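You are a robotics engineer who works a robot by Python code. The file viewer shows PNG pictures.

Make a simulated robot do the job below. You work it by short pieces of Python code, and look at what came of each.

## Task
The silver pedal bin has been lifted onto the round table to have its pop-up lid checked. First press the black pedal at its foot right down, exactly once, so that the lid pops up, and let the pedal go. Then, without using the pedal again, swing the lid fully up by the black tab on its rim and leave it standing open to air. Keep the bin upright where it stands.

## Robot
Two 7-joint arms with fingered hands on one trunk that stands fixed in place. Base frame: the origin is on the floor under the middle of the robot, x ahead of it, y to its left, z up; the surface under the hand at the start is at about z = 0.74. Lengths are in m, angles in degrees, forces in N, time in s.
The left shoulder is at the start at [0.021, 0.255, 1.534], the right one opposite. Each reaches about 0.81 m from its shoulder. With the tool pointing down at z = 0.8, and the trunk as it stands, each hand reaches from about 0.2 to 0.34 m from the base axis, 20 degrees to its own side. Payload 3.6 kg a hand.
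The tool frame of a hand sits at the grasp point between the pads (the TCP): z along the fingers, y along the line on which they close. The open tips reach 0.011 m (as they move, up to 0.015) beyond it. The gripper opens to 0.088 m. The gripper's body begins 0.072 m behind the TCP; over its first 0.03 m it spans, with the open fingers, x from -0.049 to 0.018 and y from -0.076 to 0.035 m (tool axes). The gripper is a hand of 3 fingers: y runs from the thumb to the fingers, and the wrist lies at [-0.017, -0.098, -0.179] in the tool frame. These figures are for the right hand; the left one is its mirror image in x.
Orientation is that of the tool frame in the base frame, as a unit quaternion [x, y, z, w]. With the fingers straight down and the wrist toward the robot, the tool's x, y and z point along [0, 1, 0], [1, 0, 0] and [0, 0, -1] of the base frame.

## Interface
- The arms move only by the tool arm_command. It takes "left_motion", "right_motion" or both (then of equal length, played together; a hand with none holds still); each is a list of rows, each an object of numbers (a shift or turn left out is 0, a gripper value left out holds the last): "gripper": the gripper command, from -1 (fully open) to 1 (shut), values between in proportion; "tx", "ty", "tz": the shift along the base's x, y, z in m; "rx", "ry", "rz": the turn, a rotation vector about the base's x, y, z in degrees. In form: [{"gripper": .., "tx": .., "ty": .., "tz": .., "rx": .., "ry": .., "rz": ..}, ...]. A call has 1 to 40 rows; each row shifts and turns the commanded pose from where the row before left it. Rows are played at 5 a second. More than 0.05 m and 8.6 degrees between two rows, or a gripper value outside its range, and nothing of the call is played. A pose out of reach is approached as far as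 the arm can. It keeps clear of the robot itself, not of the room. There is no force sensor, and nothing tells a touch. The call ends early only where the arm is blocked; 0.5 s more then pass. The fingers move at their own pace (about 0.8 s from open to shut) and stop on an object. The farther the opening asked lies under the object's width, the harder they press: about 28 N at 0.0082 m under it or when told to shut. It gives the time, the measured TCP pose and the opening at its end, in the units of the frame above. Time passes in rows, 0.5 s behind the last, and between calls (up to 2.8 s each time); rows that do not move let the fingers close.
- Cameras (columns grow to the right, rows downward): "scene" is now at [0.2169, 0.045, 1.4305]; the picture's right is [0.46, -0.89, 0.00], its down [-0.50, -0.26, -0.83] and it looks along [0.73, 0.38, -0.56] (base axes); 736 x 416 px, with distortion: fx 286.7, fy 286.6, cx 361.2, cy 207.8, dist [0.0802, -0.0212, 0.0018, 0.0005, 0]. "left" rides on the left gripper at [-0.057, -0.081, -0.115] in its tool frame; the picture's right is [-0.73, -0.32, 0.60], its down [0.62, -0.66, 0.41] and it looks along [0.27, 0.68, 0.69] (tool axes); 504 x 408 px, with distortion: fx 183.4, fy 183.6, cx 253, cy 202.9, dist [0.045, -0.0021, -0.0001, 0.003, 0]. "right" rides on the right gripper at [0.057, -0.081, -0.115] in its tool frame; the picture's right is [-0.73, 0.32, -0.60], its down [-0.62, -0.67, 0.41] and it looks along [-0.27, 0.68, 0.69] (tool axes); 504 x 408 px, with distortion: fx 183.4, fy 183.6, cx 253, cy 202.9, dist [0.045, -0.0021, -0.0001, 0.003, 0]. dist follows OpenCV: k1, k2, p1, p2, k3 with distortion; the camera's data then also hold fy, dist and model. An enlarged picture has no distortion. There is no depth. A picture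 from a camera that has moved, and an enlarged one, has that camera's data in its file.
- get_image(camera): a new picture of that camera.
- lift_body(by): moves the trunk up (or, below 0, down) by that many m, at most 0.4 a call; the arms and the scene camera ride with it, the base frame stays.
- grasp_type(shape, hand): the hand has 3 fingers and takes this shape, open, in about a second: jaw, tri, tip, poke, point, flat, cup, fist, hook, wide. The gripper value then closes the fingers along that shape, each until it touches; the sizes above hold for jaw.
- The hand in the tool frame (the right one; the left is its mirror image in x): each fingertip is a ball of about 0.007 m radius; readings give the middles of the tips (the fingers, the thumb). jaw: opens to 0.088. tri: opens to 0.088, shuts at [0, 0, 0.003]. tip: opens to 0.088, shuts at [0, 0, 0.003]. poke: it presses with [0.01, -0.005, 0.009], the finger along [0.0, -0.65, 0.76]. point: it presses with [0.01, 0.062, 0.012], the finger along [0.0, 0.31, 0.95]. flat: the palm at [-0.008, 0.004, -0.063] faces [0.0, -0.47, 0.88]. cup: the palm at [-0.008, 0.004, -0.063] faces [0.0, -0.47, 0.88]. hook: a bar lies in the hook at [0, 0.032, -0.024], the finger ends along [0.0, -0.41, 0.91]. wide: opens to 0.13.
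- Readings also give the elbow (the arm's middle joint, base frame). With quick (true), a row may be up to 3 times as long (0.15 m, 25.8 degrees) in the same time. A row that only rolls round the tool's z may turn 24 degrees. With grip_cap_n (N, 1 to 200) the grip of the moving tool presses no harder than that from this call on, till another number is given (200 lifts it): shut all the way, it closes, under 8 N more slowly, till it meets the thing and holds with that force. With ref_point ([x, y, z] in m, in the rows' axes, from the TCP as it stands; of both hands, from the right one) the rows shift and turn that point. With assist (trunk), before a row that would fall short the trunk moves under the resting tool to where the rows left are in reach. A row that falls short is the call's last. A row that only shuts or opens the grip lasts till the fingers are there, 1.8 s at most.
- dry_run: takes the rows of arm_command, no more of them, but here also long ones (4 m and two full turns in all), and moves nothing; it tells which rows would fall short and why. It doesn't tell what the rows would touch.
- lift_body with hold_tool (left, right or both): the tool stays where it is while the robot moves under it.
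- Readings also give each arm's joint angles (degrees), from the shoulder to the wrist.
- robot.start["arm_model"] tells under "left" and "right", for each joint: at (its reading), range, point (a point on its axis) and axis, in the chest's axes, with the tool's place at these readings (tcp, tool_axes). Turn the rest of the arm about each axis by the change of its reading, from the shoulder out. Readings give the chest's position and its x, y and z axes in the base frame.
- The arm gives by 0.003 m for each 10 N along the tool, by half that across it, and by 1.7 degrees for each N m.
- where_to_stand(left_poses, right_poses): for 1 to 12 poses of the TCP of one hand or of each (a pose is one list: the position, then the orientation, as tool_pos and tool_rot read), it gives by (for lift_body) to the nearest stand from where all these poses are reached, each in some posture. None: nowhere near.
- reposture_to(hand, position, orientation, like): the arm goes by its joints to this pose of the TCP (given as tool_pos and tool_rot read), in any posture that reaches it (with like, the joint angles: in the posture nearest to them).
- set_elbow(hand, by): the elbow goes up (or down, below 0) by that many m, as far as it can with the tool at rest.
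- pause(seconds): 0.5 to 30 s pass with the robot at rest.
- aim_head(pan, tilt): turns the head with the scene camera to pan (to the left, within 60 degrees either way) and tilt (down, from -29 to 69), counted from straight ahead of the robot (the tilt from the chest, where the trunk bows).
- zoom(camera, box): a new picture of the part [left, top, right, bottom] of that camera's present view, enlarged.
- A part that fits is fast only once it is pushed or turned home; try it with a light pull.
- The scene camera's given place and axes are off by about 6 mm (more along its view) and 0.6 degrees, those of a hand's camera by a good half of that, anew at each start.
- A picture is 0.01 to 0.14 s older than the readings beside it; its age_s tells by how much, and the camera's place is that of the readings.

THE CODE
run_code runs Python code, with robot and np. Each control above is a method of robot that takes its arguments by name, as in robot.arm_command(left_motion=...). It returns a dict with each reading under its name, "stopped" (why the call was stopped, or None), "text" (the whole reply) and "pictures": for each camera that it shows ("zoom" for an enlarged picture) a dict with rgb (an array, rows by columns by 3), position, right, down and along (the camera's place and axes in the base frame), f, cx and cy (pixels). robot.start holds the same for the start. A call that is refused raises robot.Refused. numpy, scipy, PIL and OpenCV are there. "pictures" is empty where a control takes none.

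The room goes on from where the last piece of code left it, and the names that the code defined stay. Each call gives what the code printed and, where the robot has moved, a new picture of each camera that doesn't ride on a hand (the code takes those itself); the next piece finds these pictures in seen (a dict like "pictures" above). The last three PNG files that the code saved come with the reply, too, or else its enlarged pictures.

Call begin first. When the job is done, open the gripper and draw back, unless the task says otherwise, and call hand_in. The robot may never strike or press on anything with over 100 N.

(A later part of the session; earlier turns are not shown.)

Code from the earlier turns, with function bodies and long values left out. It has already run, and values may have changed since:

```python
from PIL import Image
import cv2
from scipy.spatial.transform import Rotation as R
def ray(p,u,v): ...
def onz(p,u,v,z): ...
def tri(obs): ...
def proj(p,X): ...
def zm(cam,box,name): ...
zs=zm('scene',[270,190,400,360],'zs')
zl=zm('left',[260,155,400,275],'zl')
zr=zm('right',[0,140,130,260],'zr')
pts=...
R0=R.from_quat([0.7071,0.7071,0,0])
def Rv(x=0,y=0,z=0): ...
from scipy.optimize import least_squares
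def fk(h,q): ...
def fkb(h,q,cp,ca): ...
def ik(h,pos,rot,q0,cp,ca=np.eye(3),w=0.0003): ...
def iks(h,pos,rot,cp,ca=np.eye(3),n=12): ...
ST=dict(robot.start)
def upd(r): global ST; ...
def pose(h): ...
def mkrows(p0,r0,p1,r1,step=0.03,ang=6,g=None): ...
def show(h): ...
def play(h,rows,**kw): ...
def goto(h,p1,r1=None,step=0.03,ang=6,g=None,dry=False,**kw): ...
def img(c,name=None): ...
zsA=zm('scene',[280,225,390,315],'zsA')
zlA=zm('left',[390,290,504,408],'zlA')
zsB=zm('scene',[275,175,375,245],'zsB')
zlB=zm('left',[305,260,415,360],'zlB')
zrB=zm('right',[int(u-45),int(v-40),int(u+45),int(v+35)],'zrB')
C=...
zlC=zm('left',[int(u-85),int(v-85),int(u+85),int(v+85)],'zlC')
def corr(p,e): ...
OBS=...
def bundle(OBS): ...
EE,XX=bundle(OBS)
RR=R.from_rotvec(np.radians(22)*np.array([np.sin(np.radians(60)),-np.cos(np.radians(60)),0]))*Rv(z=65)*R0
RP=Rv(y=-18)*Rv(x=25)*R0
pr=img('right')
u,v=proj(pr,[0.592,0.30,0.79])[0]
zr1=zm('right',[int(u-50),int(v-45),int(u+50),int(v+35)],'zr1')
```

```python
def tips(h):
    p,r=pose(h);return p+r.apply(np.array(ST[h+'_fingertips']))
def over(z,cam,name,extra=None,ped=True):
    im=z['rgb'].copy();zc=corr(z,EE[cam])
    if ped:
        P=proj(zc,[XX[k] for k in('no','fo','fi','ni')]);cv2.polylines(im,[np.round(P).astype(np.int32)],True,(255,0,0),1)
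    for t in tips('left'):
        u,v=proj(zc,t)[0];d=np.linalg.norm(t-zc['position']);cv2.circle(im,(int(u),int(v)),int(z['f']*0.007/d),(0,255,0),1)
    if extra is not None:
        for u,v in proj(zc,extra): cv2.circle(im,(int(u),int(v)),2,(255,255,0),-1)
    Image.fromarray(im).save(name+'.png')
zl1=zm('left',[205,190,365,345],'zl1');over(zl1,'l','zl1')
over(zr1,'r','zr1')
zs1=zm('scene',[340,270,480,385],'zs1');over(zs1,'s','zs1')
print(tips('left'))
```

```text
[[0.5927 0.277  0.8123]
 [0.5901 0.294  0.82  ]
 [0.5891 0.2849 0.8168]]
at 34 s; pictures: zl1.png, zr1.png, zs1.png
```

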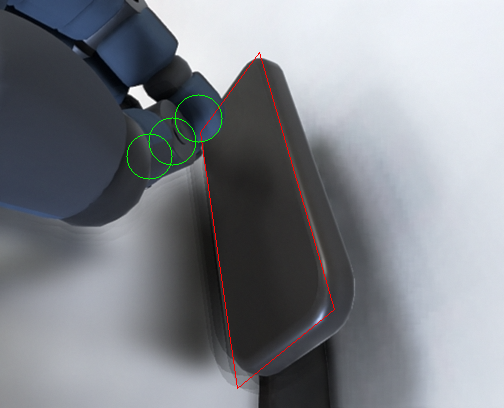

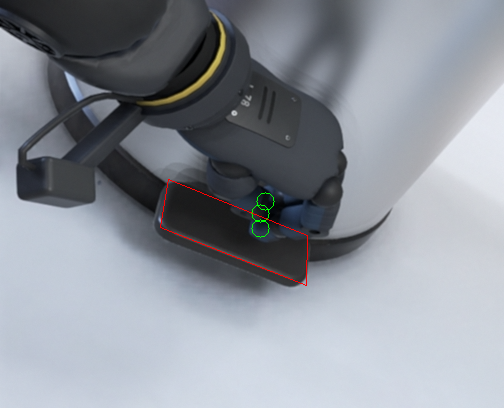

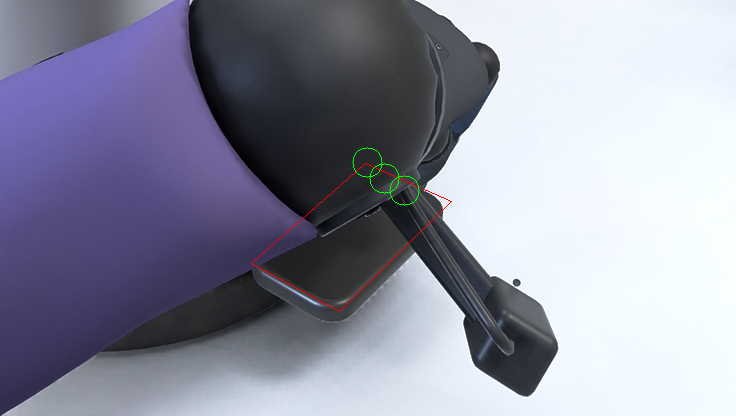

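```python
RP=Rv(y=-15)*Rv(x=30)*R0
goto('left',[0.591,0.298,0.815],RP,step=0.005,ang=2)
goto('left',[0.591,0.298,0.800],RP,step=0.005)
print(tips('left'))
zl1=zm('left',[205,170,365,325],'zl1');over(zl1,'l','zl1')
zr1=zm('right',[108,150,208,230],'zr1');over(zr1,'r','zr1')
```

```text
left [0.5906 0.2987 0.817 ] [ 0.654  0.7    0.271 -0.092] w 0.0002 q [25.3, 16.6, -23.7, 93.8, -24.6, -67.4, 21.8] elb [0.1847, 0.3347, 0.9023] t 37.5
left [0.5913 0.2962 0.7991] [ 0.654  0.7    0.271 -0.092] w 0.0002 q [24.8, 15.9, -24.1, 91.2, -26.1, -65.0, 23.7] elb [0.1832, 0.3291, 0.9018] t 38.7
[[0.5942 0.2892 0.793 ]
 [0.5916 0.3053 0.8023]
 [0.5907 0.2965 0.7984]]
at 39 s; pictures: scene, zl1.png, zr1.png
```

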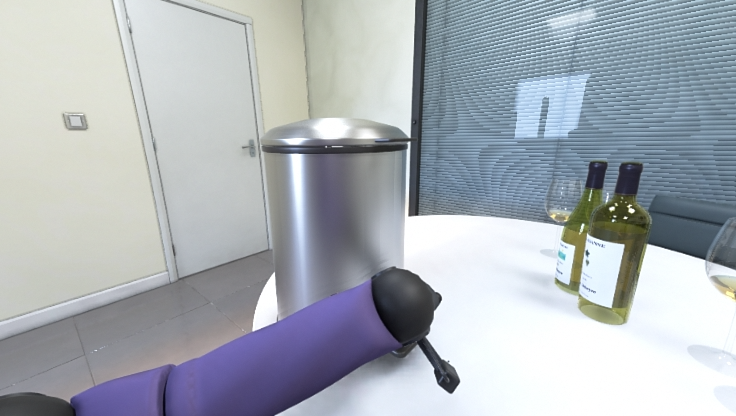

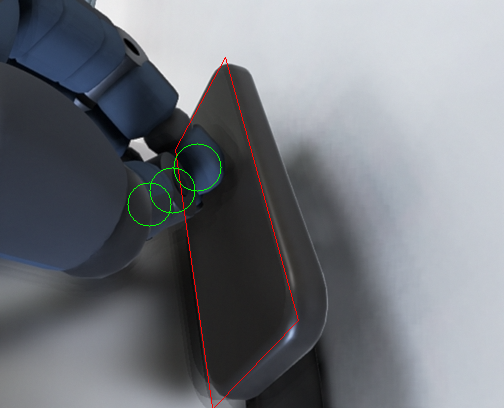

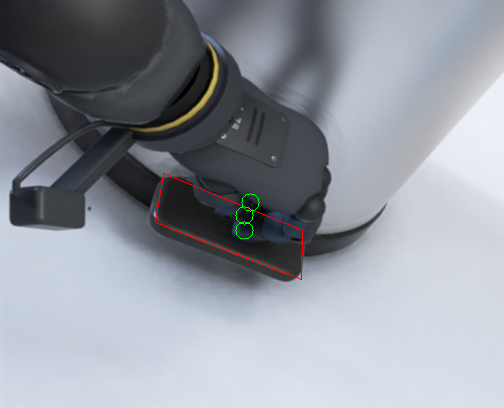

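```python
zs_before=seen['scene']
r=play('left',[{'tz':-0.003,'ty':0.0003}]*7)
print(r['left_fingertips']);print(tips('left'))
zl1=zm('left',[205,170,365,325],'zl1');over(zl1,'l','zl1')
zr1=zm('right',[108,150,208,230],'zr1');over(zr1,'r','zr1')
```

```text
left [0.5926 0.2977 0.7858] [ 0.652  0.702  0.274 -0.087] w 0.0002 q [24.4, 15.4, -24.0, 88.4, -27.6, -62.2, 25.8] elb [0.1833, 0.3241, 0.9013] t 43.0
[[-0.0098, -0.0002, 0.0005], [0.0097, -0.0003, 0.0015], [0.0, -0.0008, 0.0006]]
[[0.5938 0.2894 0.7806]
 [0.5914 0.3069 0.7891]
 [0.592  0.298  0.7851]]
at 43 s; pictures: scene, zl1.png, zr1.png
```

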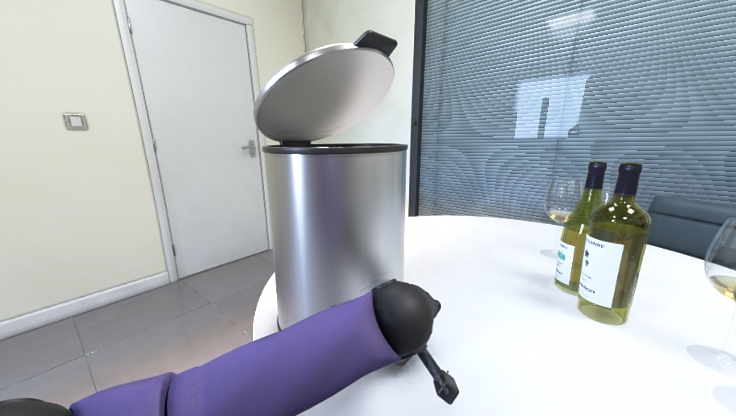

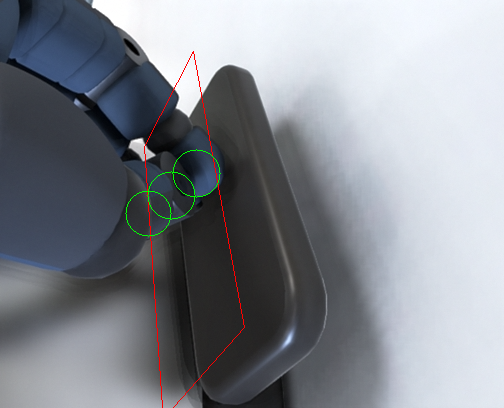

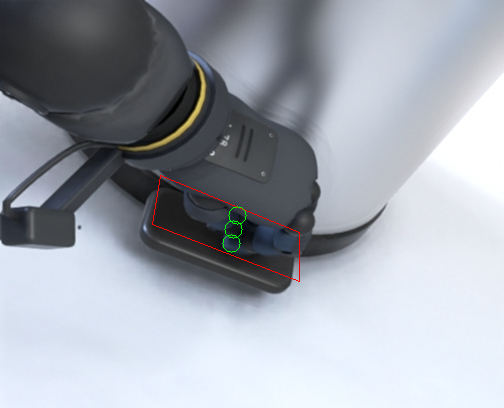

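```python
r=play('left',[{'tz':-0.004},{'tz':-0.003},{'tz':-0.002}])
print(r['left_fingertips']);print(tips('left'))
zl1=zm('left',[205,170,365,325],'zl1');over(zl1,'l','zl1')
zr1=zm('right',[108,150,208,230],'zr1');over(zr1,'r','zr1')
```

```text
left [0.592  0.2972 0.7749] [ 0.652  0.702  0.273 -0.09 ] w 0.0002 q [24.2, 15.1, -24.2, 86.4, -28.6, -60.7, 26.9] elb [0.1812, 0.328, 0.8986] t 44.3
[[-0.0098, -0.0002, 0.0005], [0.0097, -0.0003, 0.0016], [-0.0001, -0.0008, -0.0002]]
[[0.5932 0.289  0.7697]
 [0.5908 0.3064 0.7782]
 [0.5912 0.297  0.7748]]
at 45 s; pictures: scene, zl1.png, zr1.png
```

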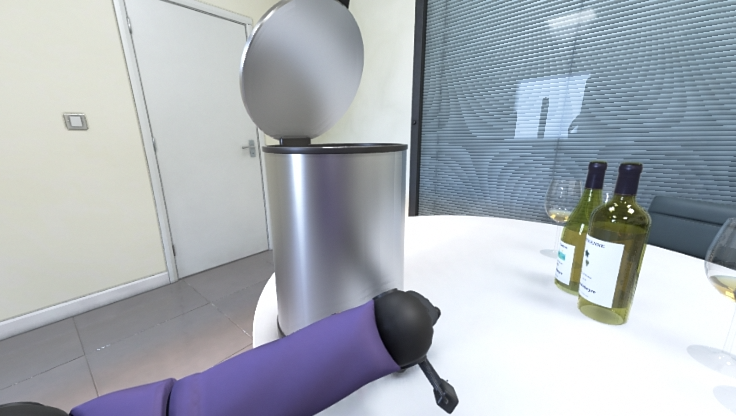

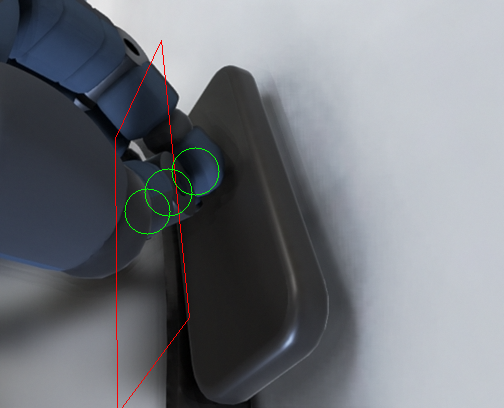

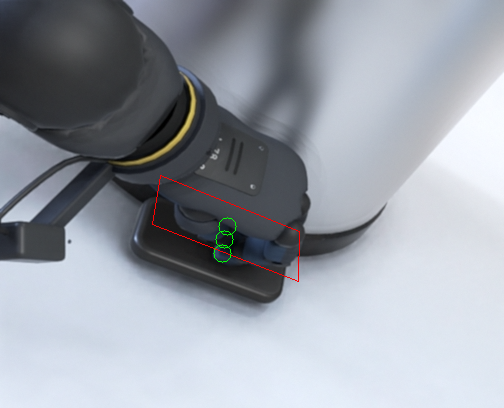

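```python
sP1=seen['scene']
r=play('left',[{'tz':-0.002},{'tz':-0.002}])
print(r['left_fingertips']);print(tips('left'))
zl1=zm('left',[205,170,365,325],'zl1');over(zl1,'l','zl1')
zr2=zm('right',[110,10,290,215],'zr2')
```

```text
left [0.592  0.2989 0.7711] [ 0.652  0.702  0.273 -0.09 ] w 0.0002 q [24.1, 15.0, -24.3, 85.8, -28.9, -60.1, 27.4] elb [0.1812, 0.328, 0.8986] t 45.5
[[-0.0095, -0.0006, 0.0022], [0.0097, -0.0003, 0.0016], [-0.0001, -0.0008, -0.0002]]
[[0.5932 0.2918 0.7645]
 [0.5908 0.3081 0.7744]
 [0.5912 0.2987 0.771 ]]
at 46 s; pictures: scene, zl1.png, zr2.png
```

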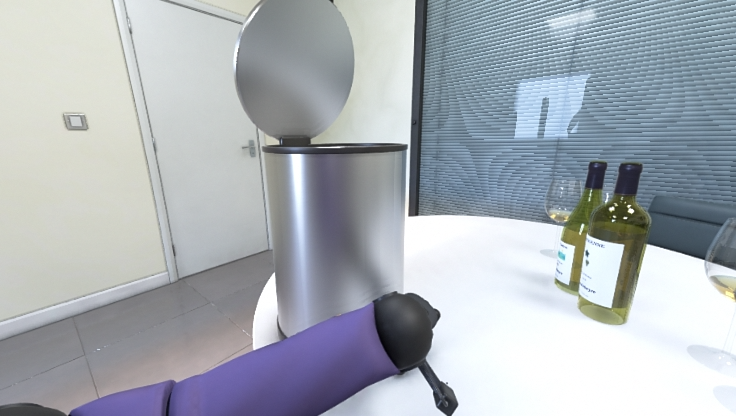

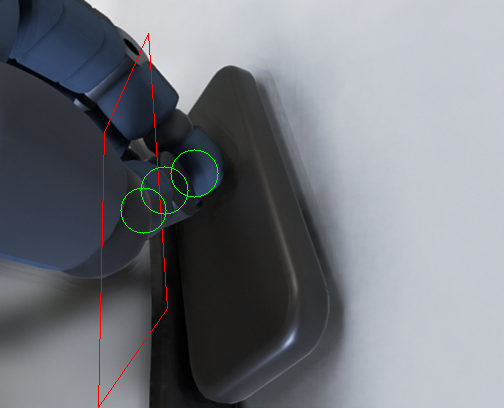

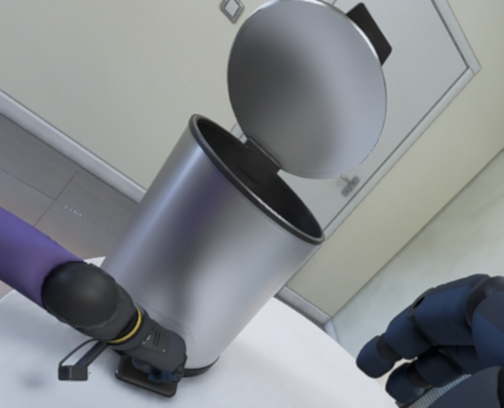

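```python
sP2=seen['scene']
r=play('left',[{'tz':-0.002},{'tz':-0.002}])
print(r['left_fingertips']);print(tips('left'))
zl1=zm('left',[205,170,365,325],'zl1');over(zl1,'l','zl1')
zr3=zm('right',[110,10,290,215],'zr3')
```

```text
left [0.592  0.2989 0.771 ] [ 0.651  0.702  0.274 -0.088] w 0.0002 q [24.0, 14.9, -24.3, 85.5, -29.3, -59.7, 27.8] elb [0.1802, 0.3242, 0.9013] t 46.1
[[-0.0095, -0.0006, 0.0022], [0.0097, -0.0003, 0.0016], [-0.0001, -0.0008, -0.0002]]
[[0.5932 0.2918 0.7644]
 [0.5908 0.3081 0.7742]
 [0.5912 0.2987 0.7709]]
at 46 s; pictures: scene, zl1.png, zr3.png
```

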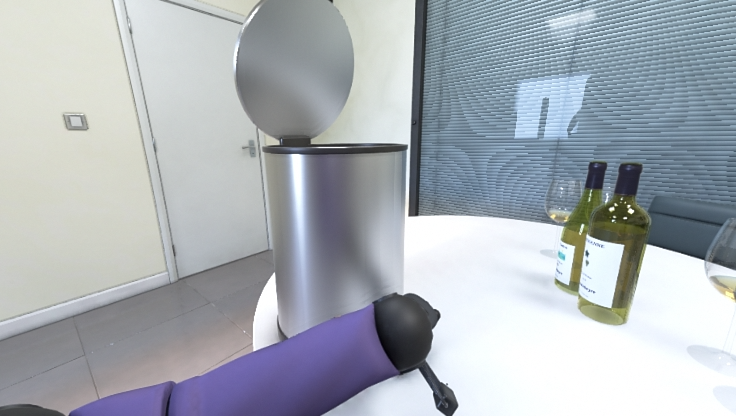

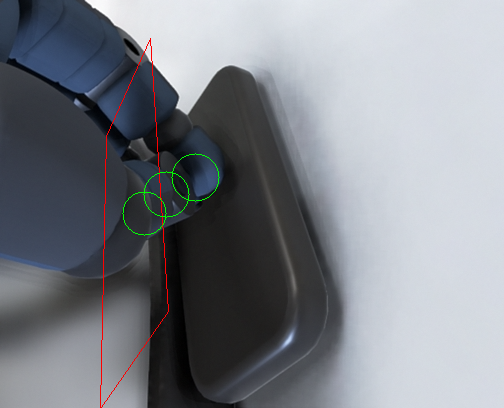

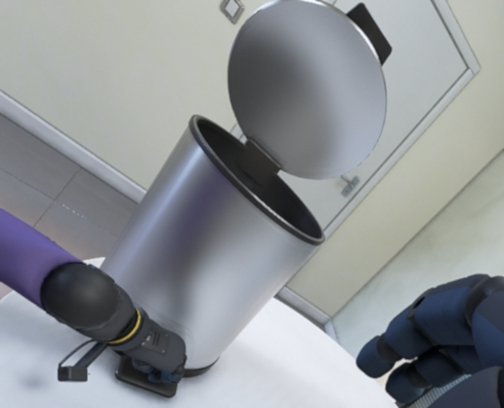

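```python
zsH=zm('scene',[220,0,430,170],'zsH')
zrH=zm('right',[175,5,265,135],'zrH')
r=play('left',[{'tz':0.003}]*14+[{'tz':0.006,'ty':-0.004}]*5)
print(r['left_fingertips'])
pl=img('left')
```

```text
left [0.5899 0.2793 0.8337] [ 0.651  0.702  0.271 -0.094] w 0.0002 q [26.9, 14.6, -24.9, 95.7, -25.4, -71.6, 20.9] elb [0.1921, 0.3217, 0.9042] t 50.4
[[-0.0095, -0.0006, 0.0022], [0.0097, -0.0003, 0.0016], [-0.0001, -0.0008, -0.0002]]
at 50 s; pictures: scene, zsH.png, zrH.png, left.png
```

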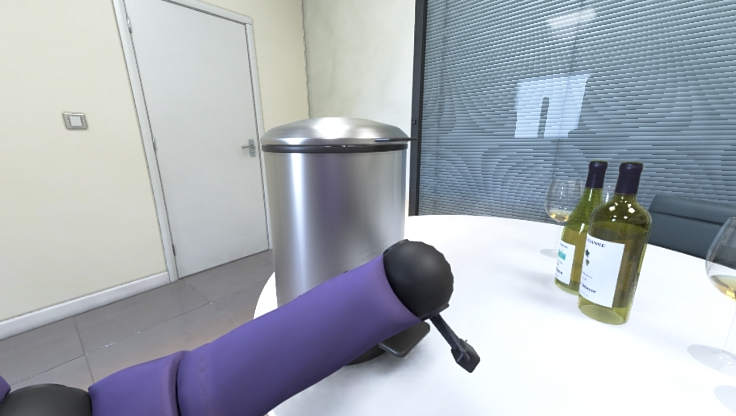

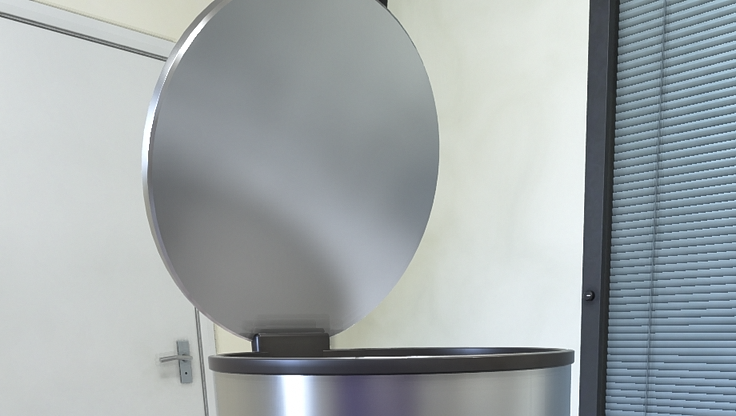

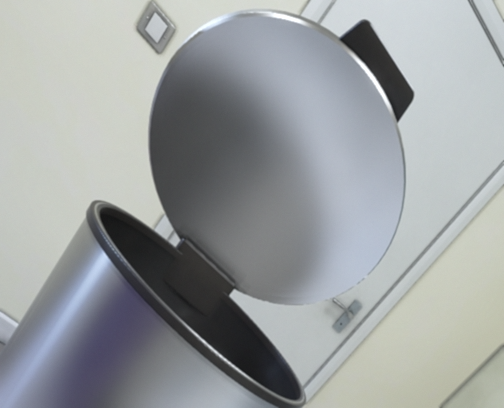

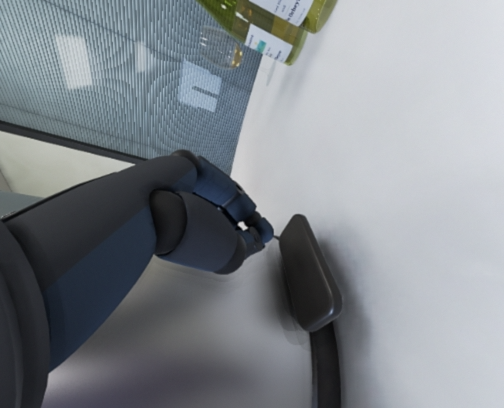

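```python
sC=seen['scene']
goto('left',[0.56,0.22,0.90],step=0.02)
def onx(p,u,v,x):
    o,d=ray(p,u,v);return o+d*(x-o[0])/d[0]
S=lambda z:corr(z,EE['s']);RC=lambda z:corr(z,EE['r']);LC=lambda z:corr(z,EE['l'])
print('hinge block',tri([(S(zsH),253,334),(RC(zrH),182,239)]),tri([(S(zsH),329,333),(RC(zrH),238,288)]))
print('back block in zl',onz(LC(zl),58,223,1.09),onz(LC(zl),87,279,1.09))
print('tab 40',onx(S(sC),370,29.5,0.5603),onx(S(sC),398,42,0.6253))
print('tab closed',onx(S(sC),400,139,0.5603),onx(S(sC),418,139,0.6253))
print('tab 80 rays',ray(RC(zrH),366,19),ray(RC(zrH),414,93))
# fit the open lid's disc (underside rim) in the two views
pS=[(149,170),(156,120),(180,60),(215,12),(165,255),(200,310),(240,337),(350,328),(395,285),(425,230),(439,160),(428,85),(398,22)]
pR=[(150,135),(160,80),(200,32),(255,15),(310,25),(365,75),(395,125),(406,185),(390,250),(350,292),(300,305),(250,296),(165,210)]
def fl(x):
    c=x[:3];th=x[3];n=np.array([0,np.sin(th),np.cos(th)]);res=[]
    for z,P in((S(zsH),pS),(RC(zrH),pR)):
        for u,v in P:
            o,d=ray(z,u,v);X=o+d*((c-o)@n)/(d@n);res.append(np.linalg.norm(X-c)-x[4])
    return res
r=least_squares(fl,[0.593,0.55,1.22,1.4,0.125]);print(r.x,np.degrees(r.x[3]),np.std(r.fun))
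```

```text
left [0.5612 0.2188 0.8992] [ 0.651  0.702  0.272 -0.093] w 0.0002 q [30.6, 11.6, -31.7, 107.4, -27.3, -88.7, 18.7] elb [0.2089, 0.2998, 0.9111] t 51.8
hinge block (array([0.5605, 0.5745, 1.0984]), [0.0002, 0.0002]) (array([0.6349, 0.5756, 1.0992]), [0.0014, 0.0014])
back block in zl [0.6329 0.5757 1.09  ] [0.5599 0.5765 1.09  ]
tab 40 [0.5603 0.3467 1.2284] [0.6253 0.3478 1.2273]
tab closed [0.5603 0.2969 1.0926] [0.6253 0.3084 1.0913]
tab 80 rays (array([ 0.4253, -0.2103,  1.2244]), array([0.1906, 0.9673, 0.1672])) (array([ 0.4253, -0.2103,  1.2244]), array([0.2752, 0.9474, 0.1637]))
[0.5976 0.5349 1.2059 1.19   0.1258] 68.18414635811553 0.0018305958168089527
at 52 s; pictures: scene
```

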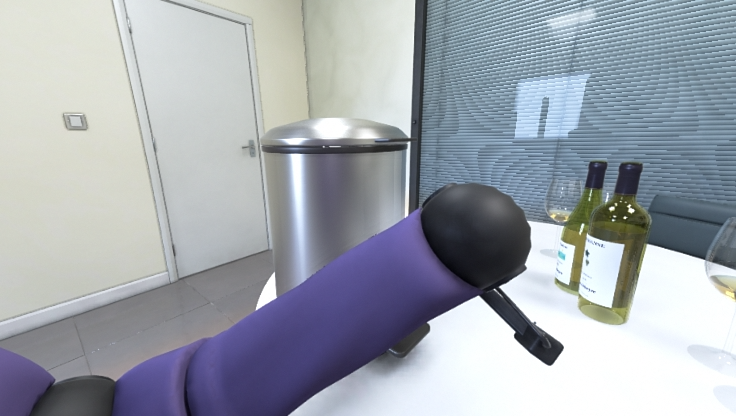

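```python
HG=np.array([0.594,0.582,1.09])
def Rtab(yaw,pitch=0):
    # fingers along +x turned by yaw toward +y; tool y up; pitch>0 points the fingers up
    M=np.array([[0,1,0],[0,0,1],[1,0,0]],float).T
    return Rv(z=yaw)*Rv(y=-pitch)*R.from_matrix(M)
def arc(p,r,th): 
    Q=Rv(x=-th);return HG+Q.apply(np.array(p)-HG),Q*r
for cz in (1.28,1.35):
  for yaw,pitch in ((40,0),(55,0),(50,-15)):
    cp=np.array([0.015,0,cz]);ca=Rv(y=-2).as_matrix().T
    q=np.array([30,10,-30,90,-20,-30,20.]);print(cz,yaw,pitch)
    for th in (0,30,60,90,115):
        p,r_=arc([0.585,0.316,1.09],Rtab(yaw,pitch),th)
        q,e=ik('left',p,r_,q,cp,ca);P=fkb('left',q,cp,ca)[2]
        print('  ',th,np.round(q),round(e,4),'elb',np.round(P[3],2),'wr',np.round(P[5],2))
```

```text
1.28 40 0
   0 [ 27.  24. -47.  79. -91. -81. 103.] 0.0 elb [0.19 0.36 1.04] wr [0.44 0.21 0.99]
   30 [ 34.  24. -31. 103. -61. -83.  84.] 0.0 elb [0.23 0.37 1.06] wr [0.44 0.21 1.19]
   60 [ 50.  23.  -9. 104. -32. -91.  73.] 0.0 elb [0.28 0.37 1.13] wr [0.44 0.31 1.36]
   90 [ 68.  28.  10.  79. -13. -94.  70.] 0.0 elb [0.3  0.4  1.22] wr [0.44 0.48 1.46]
   115 [ 94.  40.  15.  28.  -7. -80.  70.] 0.0 elb [0.26 0.46 1.34] wr [0.44 0.65 1.47]
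1.28 55 0
   0 [ 33.  17. -48.  68. -91. -93.  95.] 0.0 elb [0.22 0.32 1.04] wr [0.47 0.18 0.99]
   30 [ 41.  17. -32.  95. -66. -93.  74.] 0.0 elb [0.26 0.33 1.08] wr [0.47 0.18 1.21]
   60 [ 58.  17. -10.  94. -41. -99.  62.] 0.0 elb [0.3  0.34 1.16] wr [0.47 0.3  1.39]
   90 [ 79.  25.   9.  65. -24. -99.  60.] 0.0 elb [0.31 0.39 1.27] wr [0.47 0.48 1.49]
   115 [107.  39.  20.  11. -26. -80.  64.] 0.0289 elb [0.25 0.45 1.39] wr [0.45 0.64 1.48]
1.28 50 -15
   0 [ 25.  15. -35.  84. -83. -79.  84.] 0.0 elb [0.19 0.32 1.02] wr [0.44 0.17 1.04]
   30 [ 38.  11. -19. 104. -54. -87.  63.] 0.0 elb [0.25 0.3  1.06] wr [0.44 0.21 1.25]
   60 [ 59.  12.   3.  97. -31. -99.  53.] 0.0 elb [0.31 0.32 1.16] wr [0.44 0.34 1.42]
   90 [ 83.  24.  21.  62. -18. -99.  54.] 0.0 elb [0.31 0.39 1.28] wr [0.44 0.53 1.5 ]
   115 [107.  42.  35.  11. -24. -82.  59.] 0.0373 elb [0.23 0.47 1.38] wr [0.42 0.68 1.46]
1.35 40 0
   0 [ 30.  21. -55.  62. -90. -88. 115.] 0.0 elb [0.2  0.34 1.11] wr [0.44 0.21 0.99]
   30 [ 32.  28. -39.  98. -62. -87.  97.] 0.0 elb [0.21 0.38 1.13] wr [0.44 0.21 1.19]
   60 [ 41.  31. -16. 105. -29. -91.  87.] 0.0 elb [0.24 0.41 1.17] wr [0.44 0.31 1.36]
   90 [ 54.  35.   6.  86.  -3. -91.  81.] 0.0 elb [0.26 0.43 1.24] wr [0.44 0.48 1.46]
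   115 [ 75.  42.  13.  44.   7. -82.  74.] 0.0 elb [0.26 0.47 1.33] wr [0.44 0.65 1.47]
1.35 55 0
   0 [ 36.  12. -56.  49. -86. -99. 110.] 0.0 elb [0.23 0.29 1.12] wr [0.47 0.18 0.99]
   30 [ 38.  21. -41.  90. -63. -97.  87.] 0.0 elb [0.24 0.35 1.14] wr [0.47 0.18 1.21]
   60 [  49.   24.  -16.   97.  -35. -100.   74.] 0.0 elb [0.27 0.37 1.19] wr [0.47 0.3  1.39]
   90 [ 65.  30.   5.  74. -13. -99.  68.] 0.0 elb [0.29 0.41 1.28] wr [0.47 0.48 1.49]
   115 [ 99.  41.  11.  11. -11. -77.  64.] 0.0122 elb [0.25 0.46 1.42] wr [0.46 0.65 1.49]
1.35 50 -15
   0 [ 26.  15. -42.  71. -83. -85.  98.] 0.0 elb [0.2  0.31 1.09] wr [0.44 0.17 1.04]
   30 [ 32.  17. -26. 101. -53. -88.  76.] 0.0 elb [0.22 0.33 1.12] wr [0.44 0.21 1.25]
   60 [ 48.  19.  -1. 101. -24. -97.  64.] 0.0 elb [0.28 0.35 1.18] wr [0.44 0.34 1.42]
   90 [ 68.  28.  18.  72.  -6. -99.  60.] 0.0 elb [0.3  0.41 1.28] wr [0.44 0.53 1.5 ]
   115 [ 98.  45.  23.  11.  -5. -78.  58.] 0.0226 elb [0.24 0.48 1.41] wr [0.43 0.69 1.47]
at 52 s; pictures: none, as the robot has not moved
```

```python
r=upd(robot.lift_body(by=0.16));show('left');show('right');print(ST['chest position'])
RT=Rtab(45,-5)
goto('left',[0.53,0.245,1.085],RT,g=0.0,dry=True)
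```

```text
left [0.5618 0.2193 1.06  ] [ 0.651  0.702  0.271 -0.094] w 0.0002 q [25.0, -0.6, -19.7, 99.6, -34.4, -78.7, 8.1] elb [0.1828, 0.2433, 1.0694] t 54.2
right [ 0.5305 -0.1289  1.3103] [0.216 0.958 0.181 0.059] w 0.088 q [66.5, 30.1, -30.0, 94.6, 82.5, -78.3, -17.7] elb [0.2921, -0.3992, 1.2491] t 54.2
[0.0157, 0.0, 1.3422]
every row is in reach
left fingertips at the last pose, as now bent (base frame): [[0.538, 0.24, 1.084], [0.524, 0.255, 1.085], [0.53, 0.246, 1.084]]
at 54 s; pictures: scene
```

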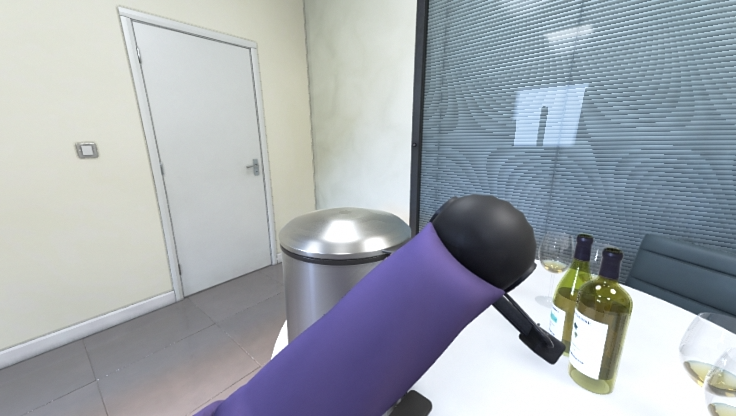

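```python
r=goto('left',[0.53,0.245,1.085],RT,g=0.0,ang=5);print(r['left_fingertips'])
pl=img('left')
u,v=proj(pl,[0.593,0.315,1.09])[0];print(u,v)
zlT1=zm('left',[int(u-60),int(v-55),int(u+60),int(v+55)],'zlT1')
pr=img('right','tmp');u,v=proj(pr,[0.593,0.315,1.09])[0];print(u,v)
zrT1=zm('right',[int(u-45),int(v-40),int(u+45),int(v+35)],'zrT1')
img('left');
```

```text
left [0.5299 0.244  1.0857] [0.286 0.679 0.624 0.26 ] w 0.0433 q [21.5, 11.8, -44.9, 77.9, -100.4, -87.7, 97.5] elb [0.1567, 0.2983, 1.0571] t 57.6
[[-0.0105, 0.0289, 0.004], [0.0102, 0.0293, 0.0038], [0.0006, -0.03, 0.0027]]
293.62590115094355 256.23197772124547
181.38549438468118 163.28561989605706
at 58 s; pictures: scene, tmp.png, zrT1.png, left.png
```

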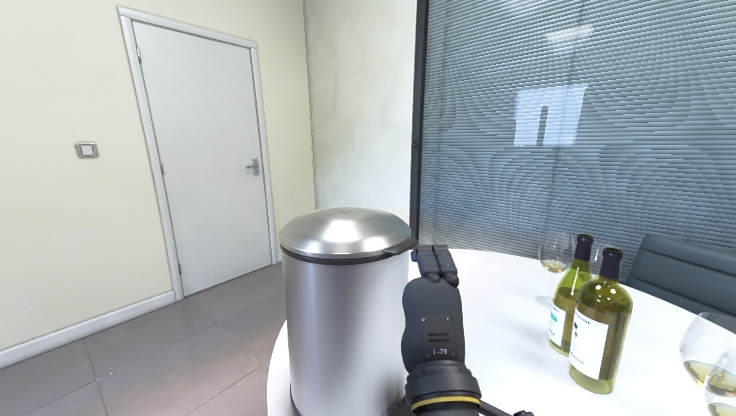

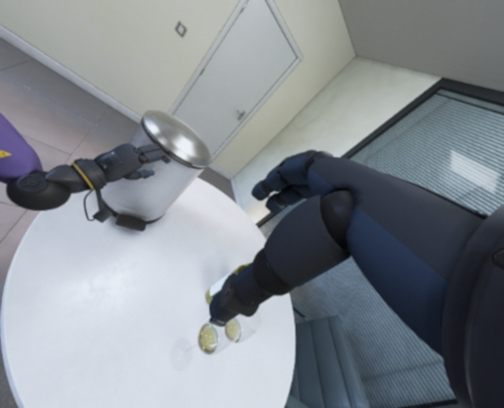

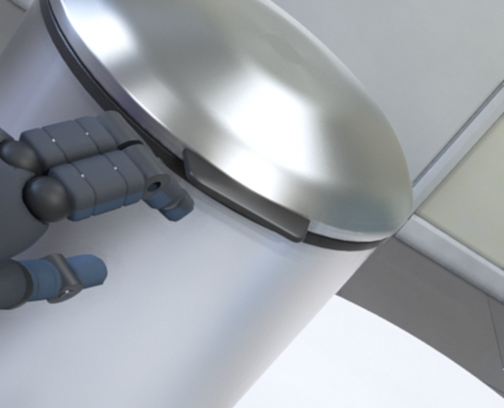

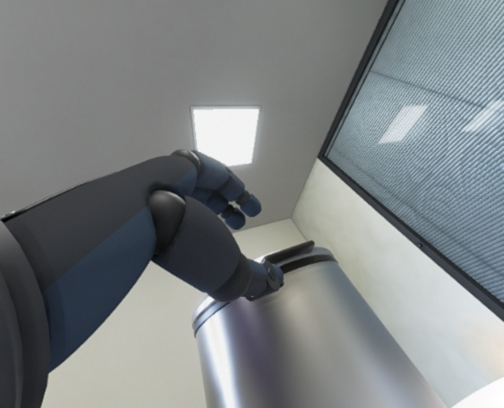

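```python
TAB=np.array([XX[k] for k in('tab_in_near','tab_near','tab_far','tab_in_far')])
def over2(z,cam,name,th=0,scale=1):
    im=z['rgb'].copy();zc=corr(z,EE[cam])
    T=HG+Rv(x=-th).apply(TAB-HG)
    cv2.polylines(im,[np.round(proj(zc,T)).astype(np.int32)],False,(255,0,0),1)
    for t in tips('left'):
        u,v=proj(zc,t)[0];d=(t-zc['position'])@zc['along'];cv2.circle(im,(int(u),int(v)),int(z['f']*0.007/d),(0,255,0),1)
    Image.fromarray(im).save(name+'.png')
def zat(cam,X,hw,hh):
    p=robot.get_image(camera=cam)['pictures'][cam];u,v=proj(p,X)[0];H,W=p['rgb'].shape[:2]
    u=np.clip(u,hw,W-hw);v=np.clip(v,hh,H-hh)
    return robot.zoom(camera=cam,box=[int(u-hw),int(v-hh),int(u+hw),int(v+hh)])['pictures']['zoom']
zsT1=zat('scene',[0.593,0.315,1.09],62,35)
over2(zlT1,'l','a');over2(zrT1,'r','b');over2(zsT1,'s','c')
```

```text
at 58 s; pictures: a.png, b.png, c.png
```

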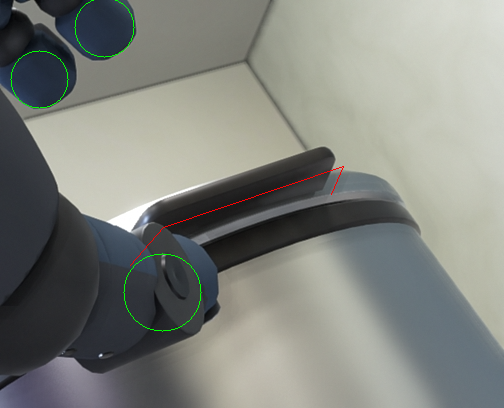

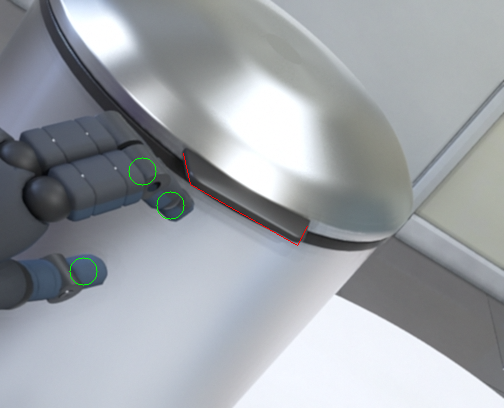

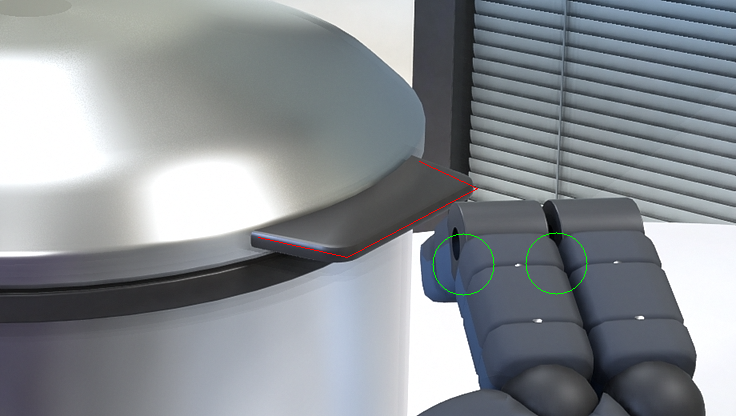

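```python
OBS['tab_near']=[('s',zsT1,351,247),('r',zrT1,190,174),('l',zlT1,152,200),('s',zs,336,102),('l',zl,331,96),('r',zr,183,191)]
OBS['tab_far']=[('s',zsT1,478,181),('r',zrT1,301,237),('l',zlT1,333,143),('s',zs,381,57),('l',zl,281,52),('r',zr,273,136)]
OBS['tab_in_near']+=[('s',zsT1,251,233),('r',zrT1,185,148)]
OBS['tab_in_far']+=[('s',zsT1,412,155),('r',zrT1,310,219)]
OBS['h1']=[('s',zsH,253,334),('r',zrH,182,239)];OBS['h2']=[('s',zsH,329,333),('r',zrH,238,288)]
EE,XX=bundle(OBS)
TAB=np.array([XX[k] for k in('tab_in_near','tab_near','tab_far','tab_in_far')])
over2(zlT1,'l','a');over2(zrT1,'r','b');over2(zsT1,'s','c')
print('rim at tab centre',onz(S(zsT1),370,206,XX['tab_in_near'][2]),onz(S(zsT1),340,216,XX['tab_in_near'][2]))
r=least_squares(fl,[0.593,0.55,1.22,1.4,0.125]);print(r.x,np.degrees(r.x[3]),np.std(r.fun))
```

```text
mount [[-1.5232 -0.3783  0.8846  0.378   0.2781  1.5565]
 [-1.0396  0.5066  1.7589 -0.7654  2.555   0.5751]
 [ 0.3413  0.3575 -0.3736 -0.8534  0.8125 -0.4161]] rms 0.5957243351060985
no [0.5447 0.2794 0.7839]
fo [0.6375 0.2791 0.783 ]
fi [0.634  0.3242 0.7853]
ni [0.5424 0.3229 0.785 ]
tab_near [0.5567 0.3071 1.0978]
tab_far [0.623  0.3071 1.0971]
tab_in_near [0.5521 0.333  1.0958]
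tab_in_far [0.6287 0.332  1.0965]
lidtop [0.5893 0.4512 1.1307]
h1 [0.5586 0.5767 1.1001]
h2 [0.6334 0.5779 1.101 ]
rim at tab centre [0.5879 0.3203 1.0958] [0.5766 0.3224 1.0958]
[0.5963 0.5383 1.2082 1.1872 0.1266] 68.01965667039516 0.001421517157060601
at 58 s; pictures: a.png, b.png, c.png
```

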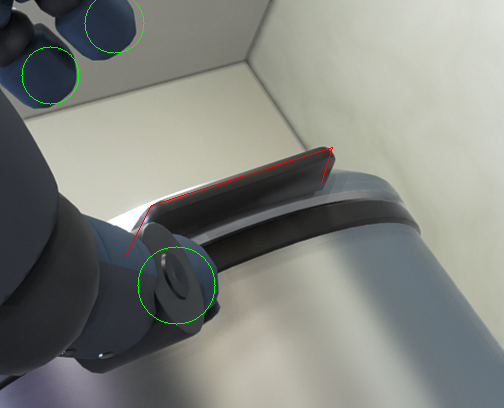

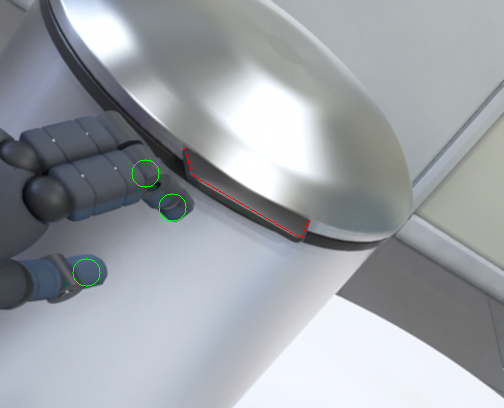

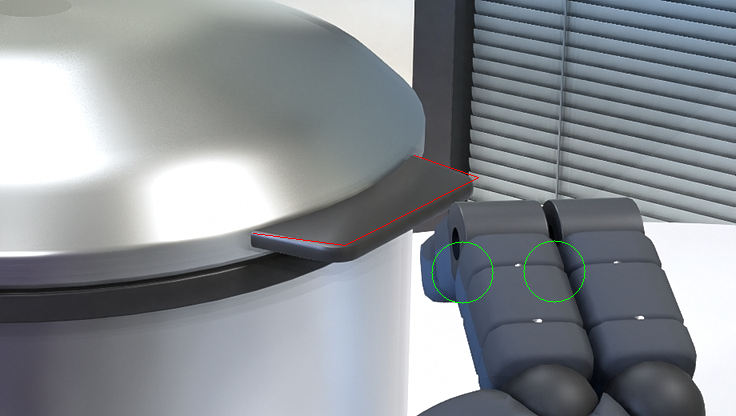

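```python
HG=np.array([0.594,0.584,1.09])
RT=Rtab(48,-5)
r=goto('left',[0.568,0.293,1.094],RT,g=0.35,step=0.012);print(r['left_fingertips']);print(tips('left'))
def look(th=0):
    X=pose('left')[0]
    a=zat('left',X,58,47);b=zat('right',X,42,34);c=zat('scene',X,62,35)
    over2(a,'l','a',th);over2(b,'r','b',th);over2(c,'s','c',th);return a,b,c
V=look()
```

```text
left [0.5682 0.2954 1.0935] [0.264 0.687 0.632 0.241] w 0.0306 q [26.6, 13.2, -41.0, 70.9, -97.4, -85.4, 100.9] elb [0.1807, 0.3089, 1.075] t 59.2
[[-0.0103, 0.0218, 0.0028], [0.0103, 0.0223, 0.0025], [0.0012, -0.0216, 0.0016]]
[[0.579  0.2919 1.115 ]
 [0.5635 0.3055 1.1155]
 [0.5671 0.2961 1.0718]]
at 59 s; pictures: scene, a.png, b.png, c.png
```

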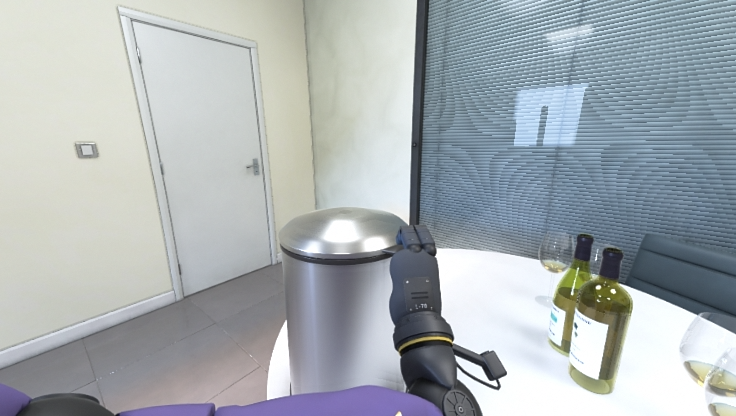

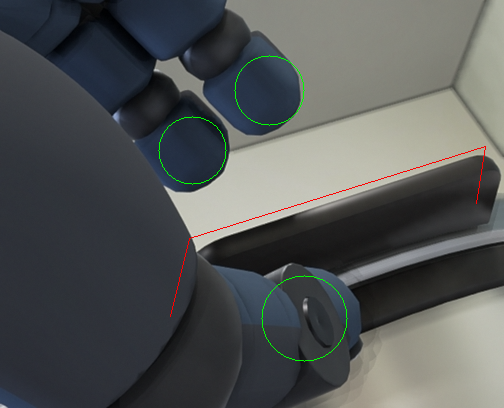

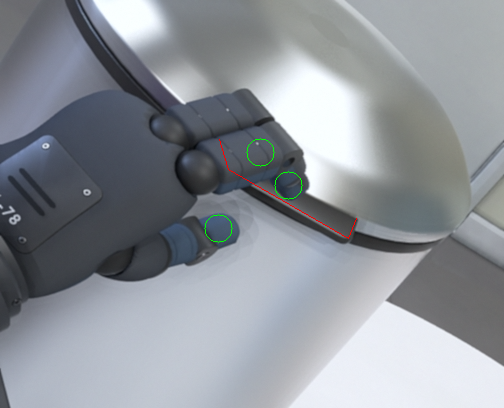

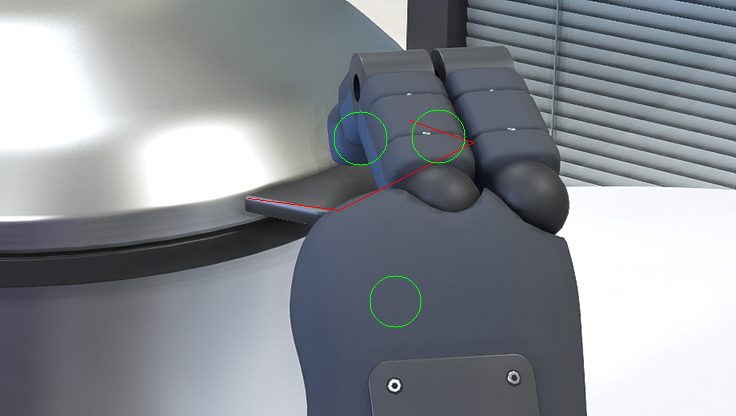

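```python
r=play('left',[{'tx':0.004,'ty':0.005,'tz':0.0003,'gripper':0.35}]*3+[{'gripper':0.6}]);print(r['left_fingertips']);print(tips('left'))
V=look()
```

```text
left [0.5798 0.3107 1.0947] [0.264 0.687 0.632 0.242] w 0.017 q [28.2, 14.0, -40.2, 68.5, -96.5, -84.0, 102.9] elb [0.1867, 0.3129, 1.0788] t 61.5
[[-0.0099, 0.0158, 0.003], [0.0099, 0.0168, 0.003], [0.0003, -0.0168, 0.0038]]
[[0.5901 0.3073 1.1102]
 [0.5754 0.3206 1.1112]
 [0.5812 0.3127 1.0776]]
at 61 s; pictures: scene, a.png, b.png, c.png
```

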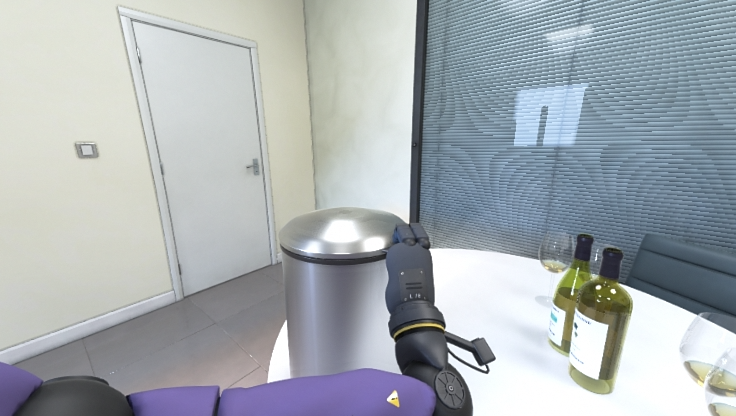

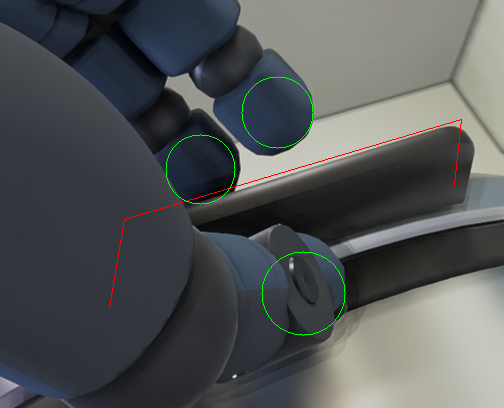

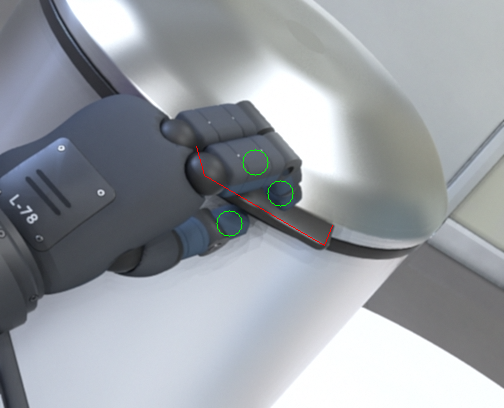

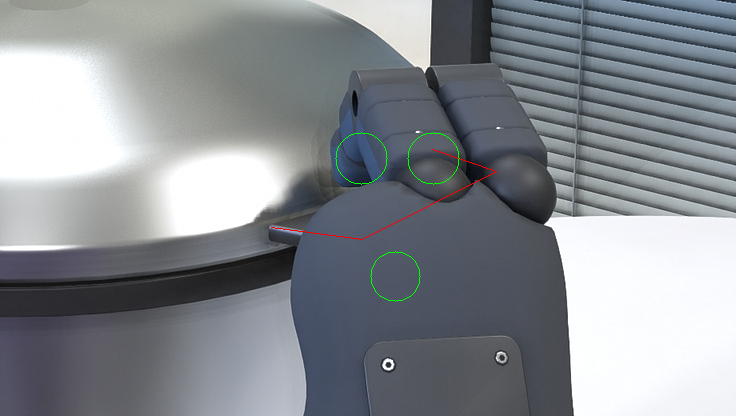

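```python
def swing(deg,n,**extra):
    p,_=pose('left')
    rows=[dict({'rx':-deg/n},**{k:v/n for k,v in extra.items()}) for _ in range(n)]
    return play('left',rows,ref_point=(HG-p).tolist())
play('left',[{'tz':0.0035}]*2)
r=swing(10,6);TH=10
print(r['left_fingertips']);print(tips('left'))
V=look(TH)
```

```text
left [0.5795 0.3101 1.1013] [0.264 0.687 0.632 0.242] w 0.0189 q [28.1, 14.3, -40.0, 70.1, -96.2, -83.6, 101.6] elb [0.1876, 0.3159, 1.0775] t 62.2
left [0.5795 0.3163 1.1493] [0.241 0.742 0.568 0.263] w 0.0164 q [27.6, 14.3, -34.3, 84.2, -87.6, -80.4, 92.5] elb [0.1866, 0.3159, 1.0757] t 63.8
[[-0.0099, 0.0158, 0.003], [0.0099, 0.0168, 0.003], [0.0002, -0.0166, 0.0024]]
[[0.5898 0.3157 1.1651]
 [0.5751 0.329  1.1638]
 [0.58   0.3142 1.1327]]
at 64 s; pictures: scene, a.png, b.png, c.png
```

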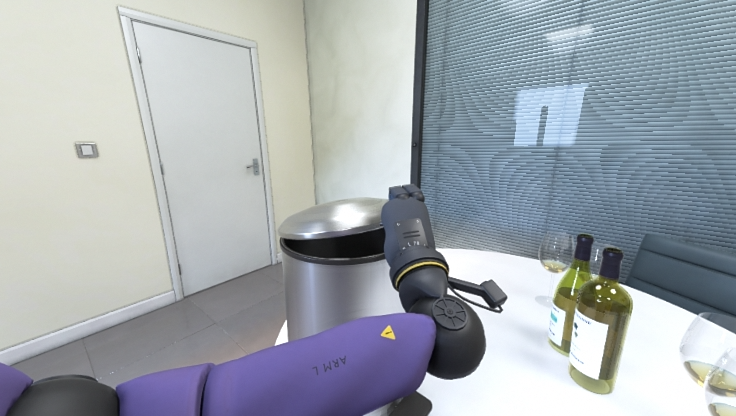

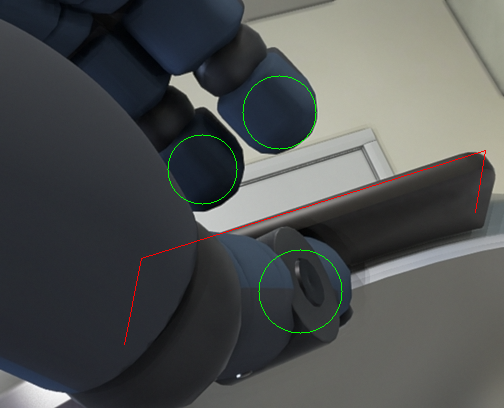

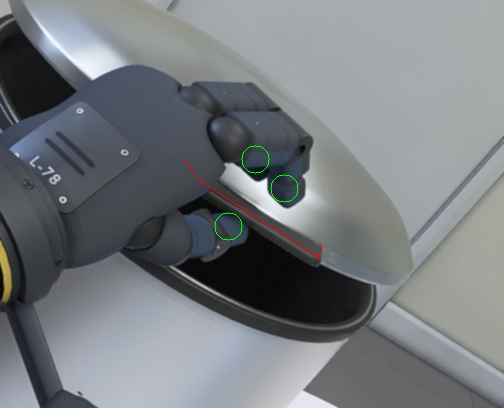

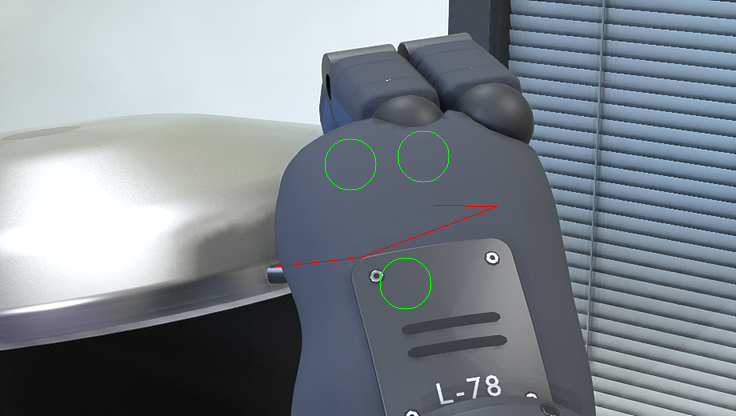

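```python
V10=V
p,_=pose('left')
print(robot.dry_run(left_motion=[{'rx':-4.0}]*25,ref_point=(HG-p).tolist())['text'])
r=swing(18,9);TH=28
print(r['left_fingertips']);print(tips('left'))
V=look(TH)
```

```text
every row is in reach
left fingertips at the last pose, as now bent (base frame): [[0.589, 0.704, 1.341], [0.575, 0.7, 1.329], [0.58, 0.672, 1.348]]
left [0.5806 0.3465 1.2281] [0.196 0.821 0.447 0.296] w 0.0183 q [31.5, 12.6, -23.4, 99.8, -69.9, -80.1, 78.2] elb [0.2077, 0.3096, 1.0902] t 66.1
[[-0.0099, 0.0158, 0.003], [0.0099, 0.0168, 0.003], [-0.0007, -0.0172, 0.0025]]
[[0.5909 0.3508 1.2433]
 [0.5761 0.363  1.238 ]
 [0.5818 0.3386 1.2126]]
at 66 s; pictures: scene, a.png, b.png, c.png
```

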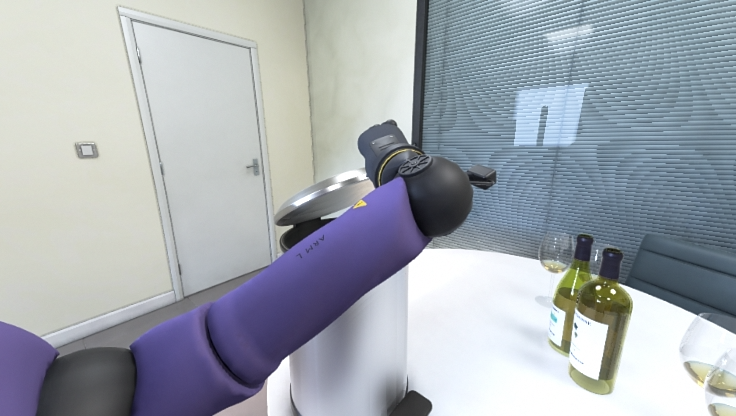

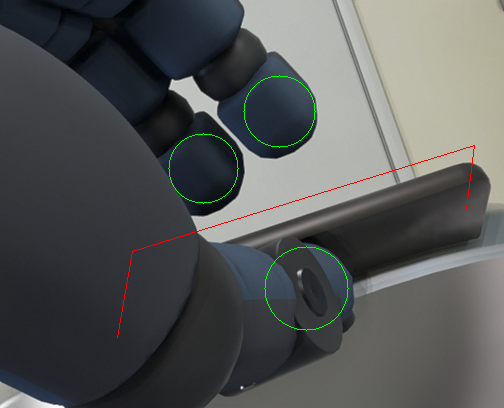

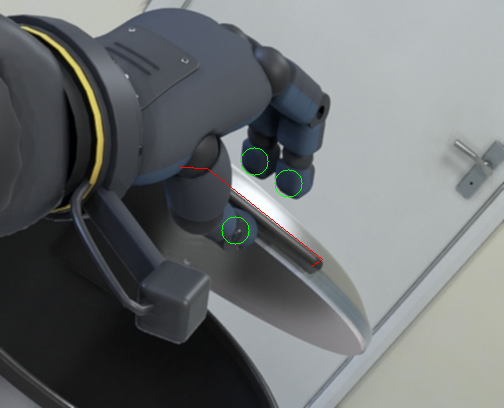

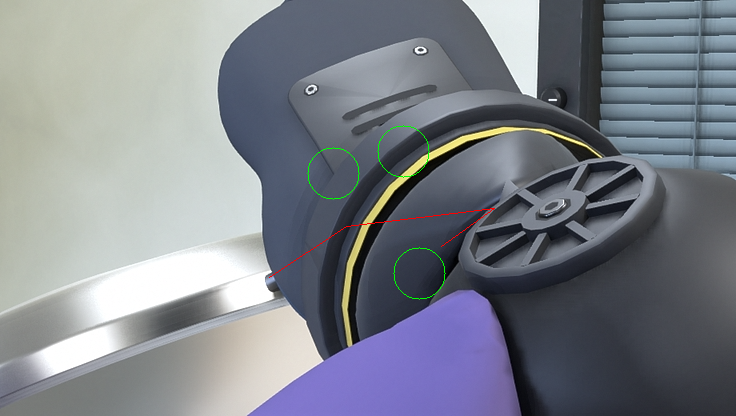

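```python
r=swing(22,11);TH=50
print(r['left_fingertips']);print(tips('left'))
V=look(TH)
```

```text
left [0.578  0.4166 1.3076] [0.136 0.891 0.28  0.331] w 0.0187 q [43.3, 12.7, -7.3, 106.6, -46.2, -87.5, 64.7] elb [0.2553, 0.3197, 1.137] t 69.6
[[-0.0099, 0.0158, 0.003], [0.0099, 0.0168, 0.003], [-0.0007, -0.0172, 0.0025]]
[[0.5883 0.4263 1.3201]
 [0.5736 0.4356 1.3105]
 [0.5792 0.4035 1.2963]]
at 70 s; pictures: scene, a.png, b.png, c.png
```

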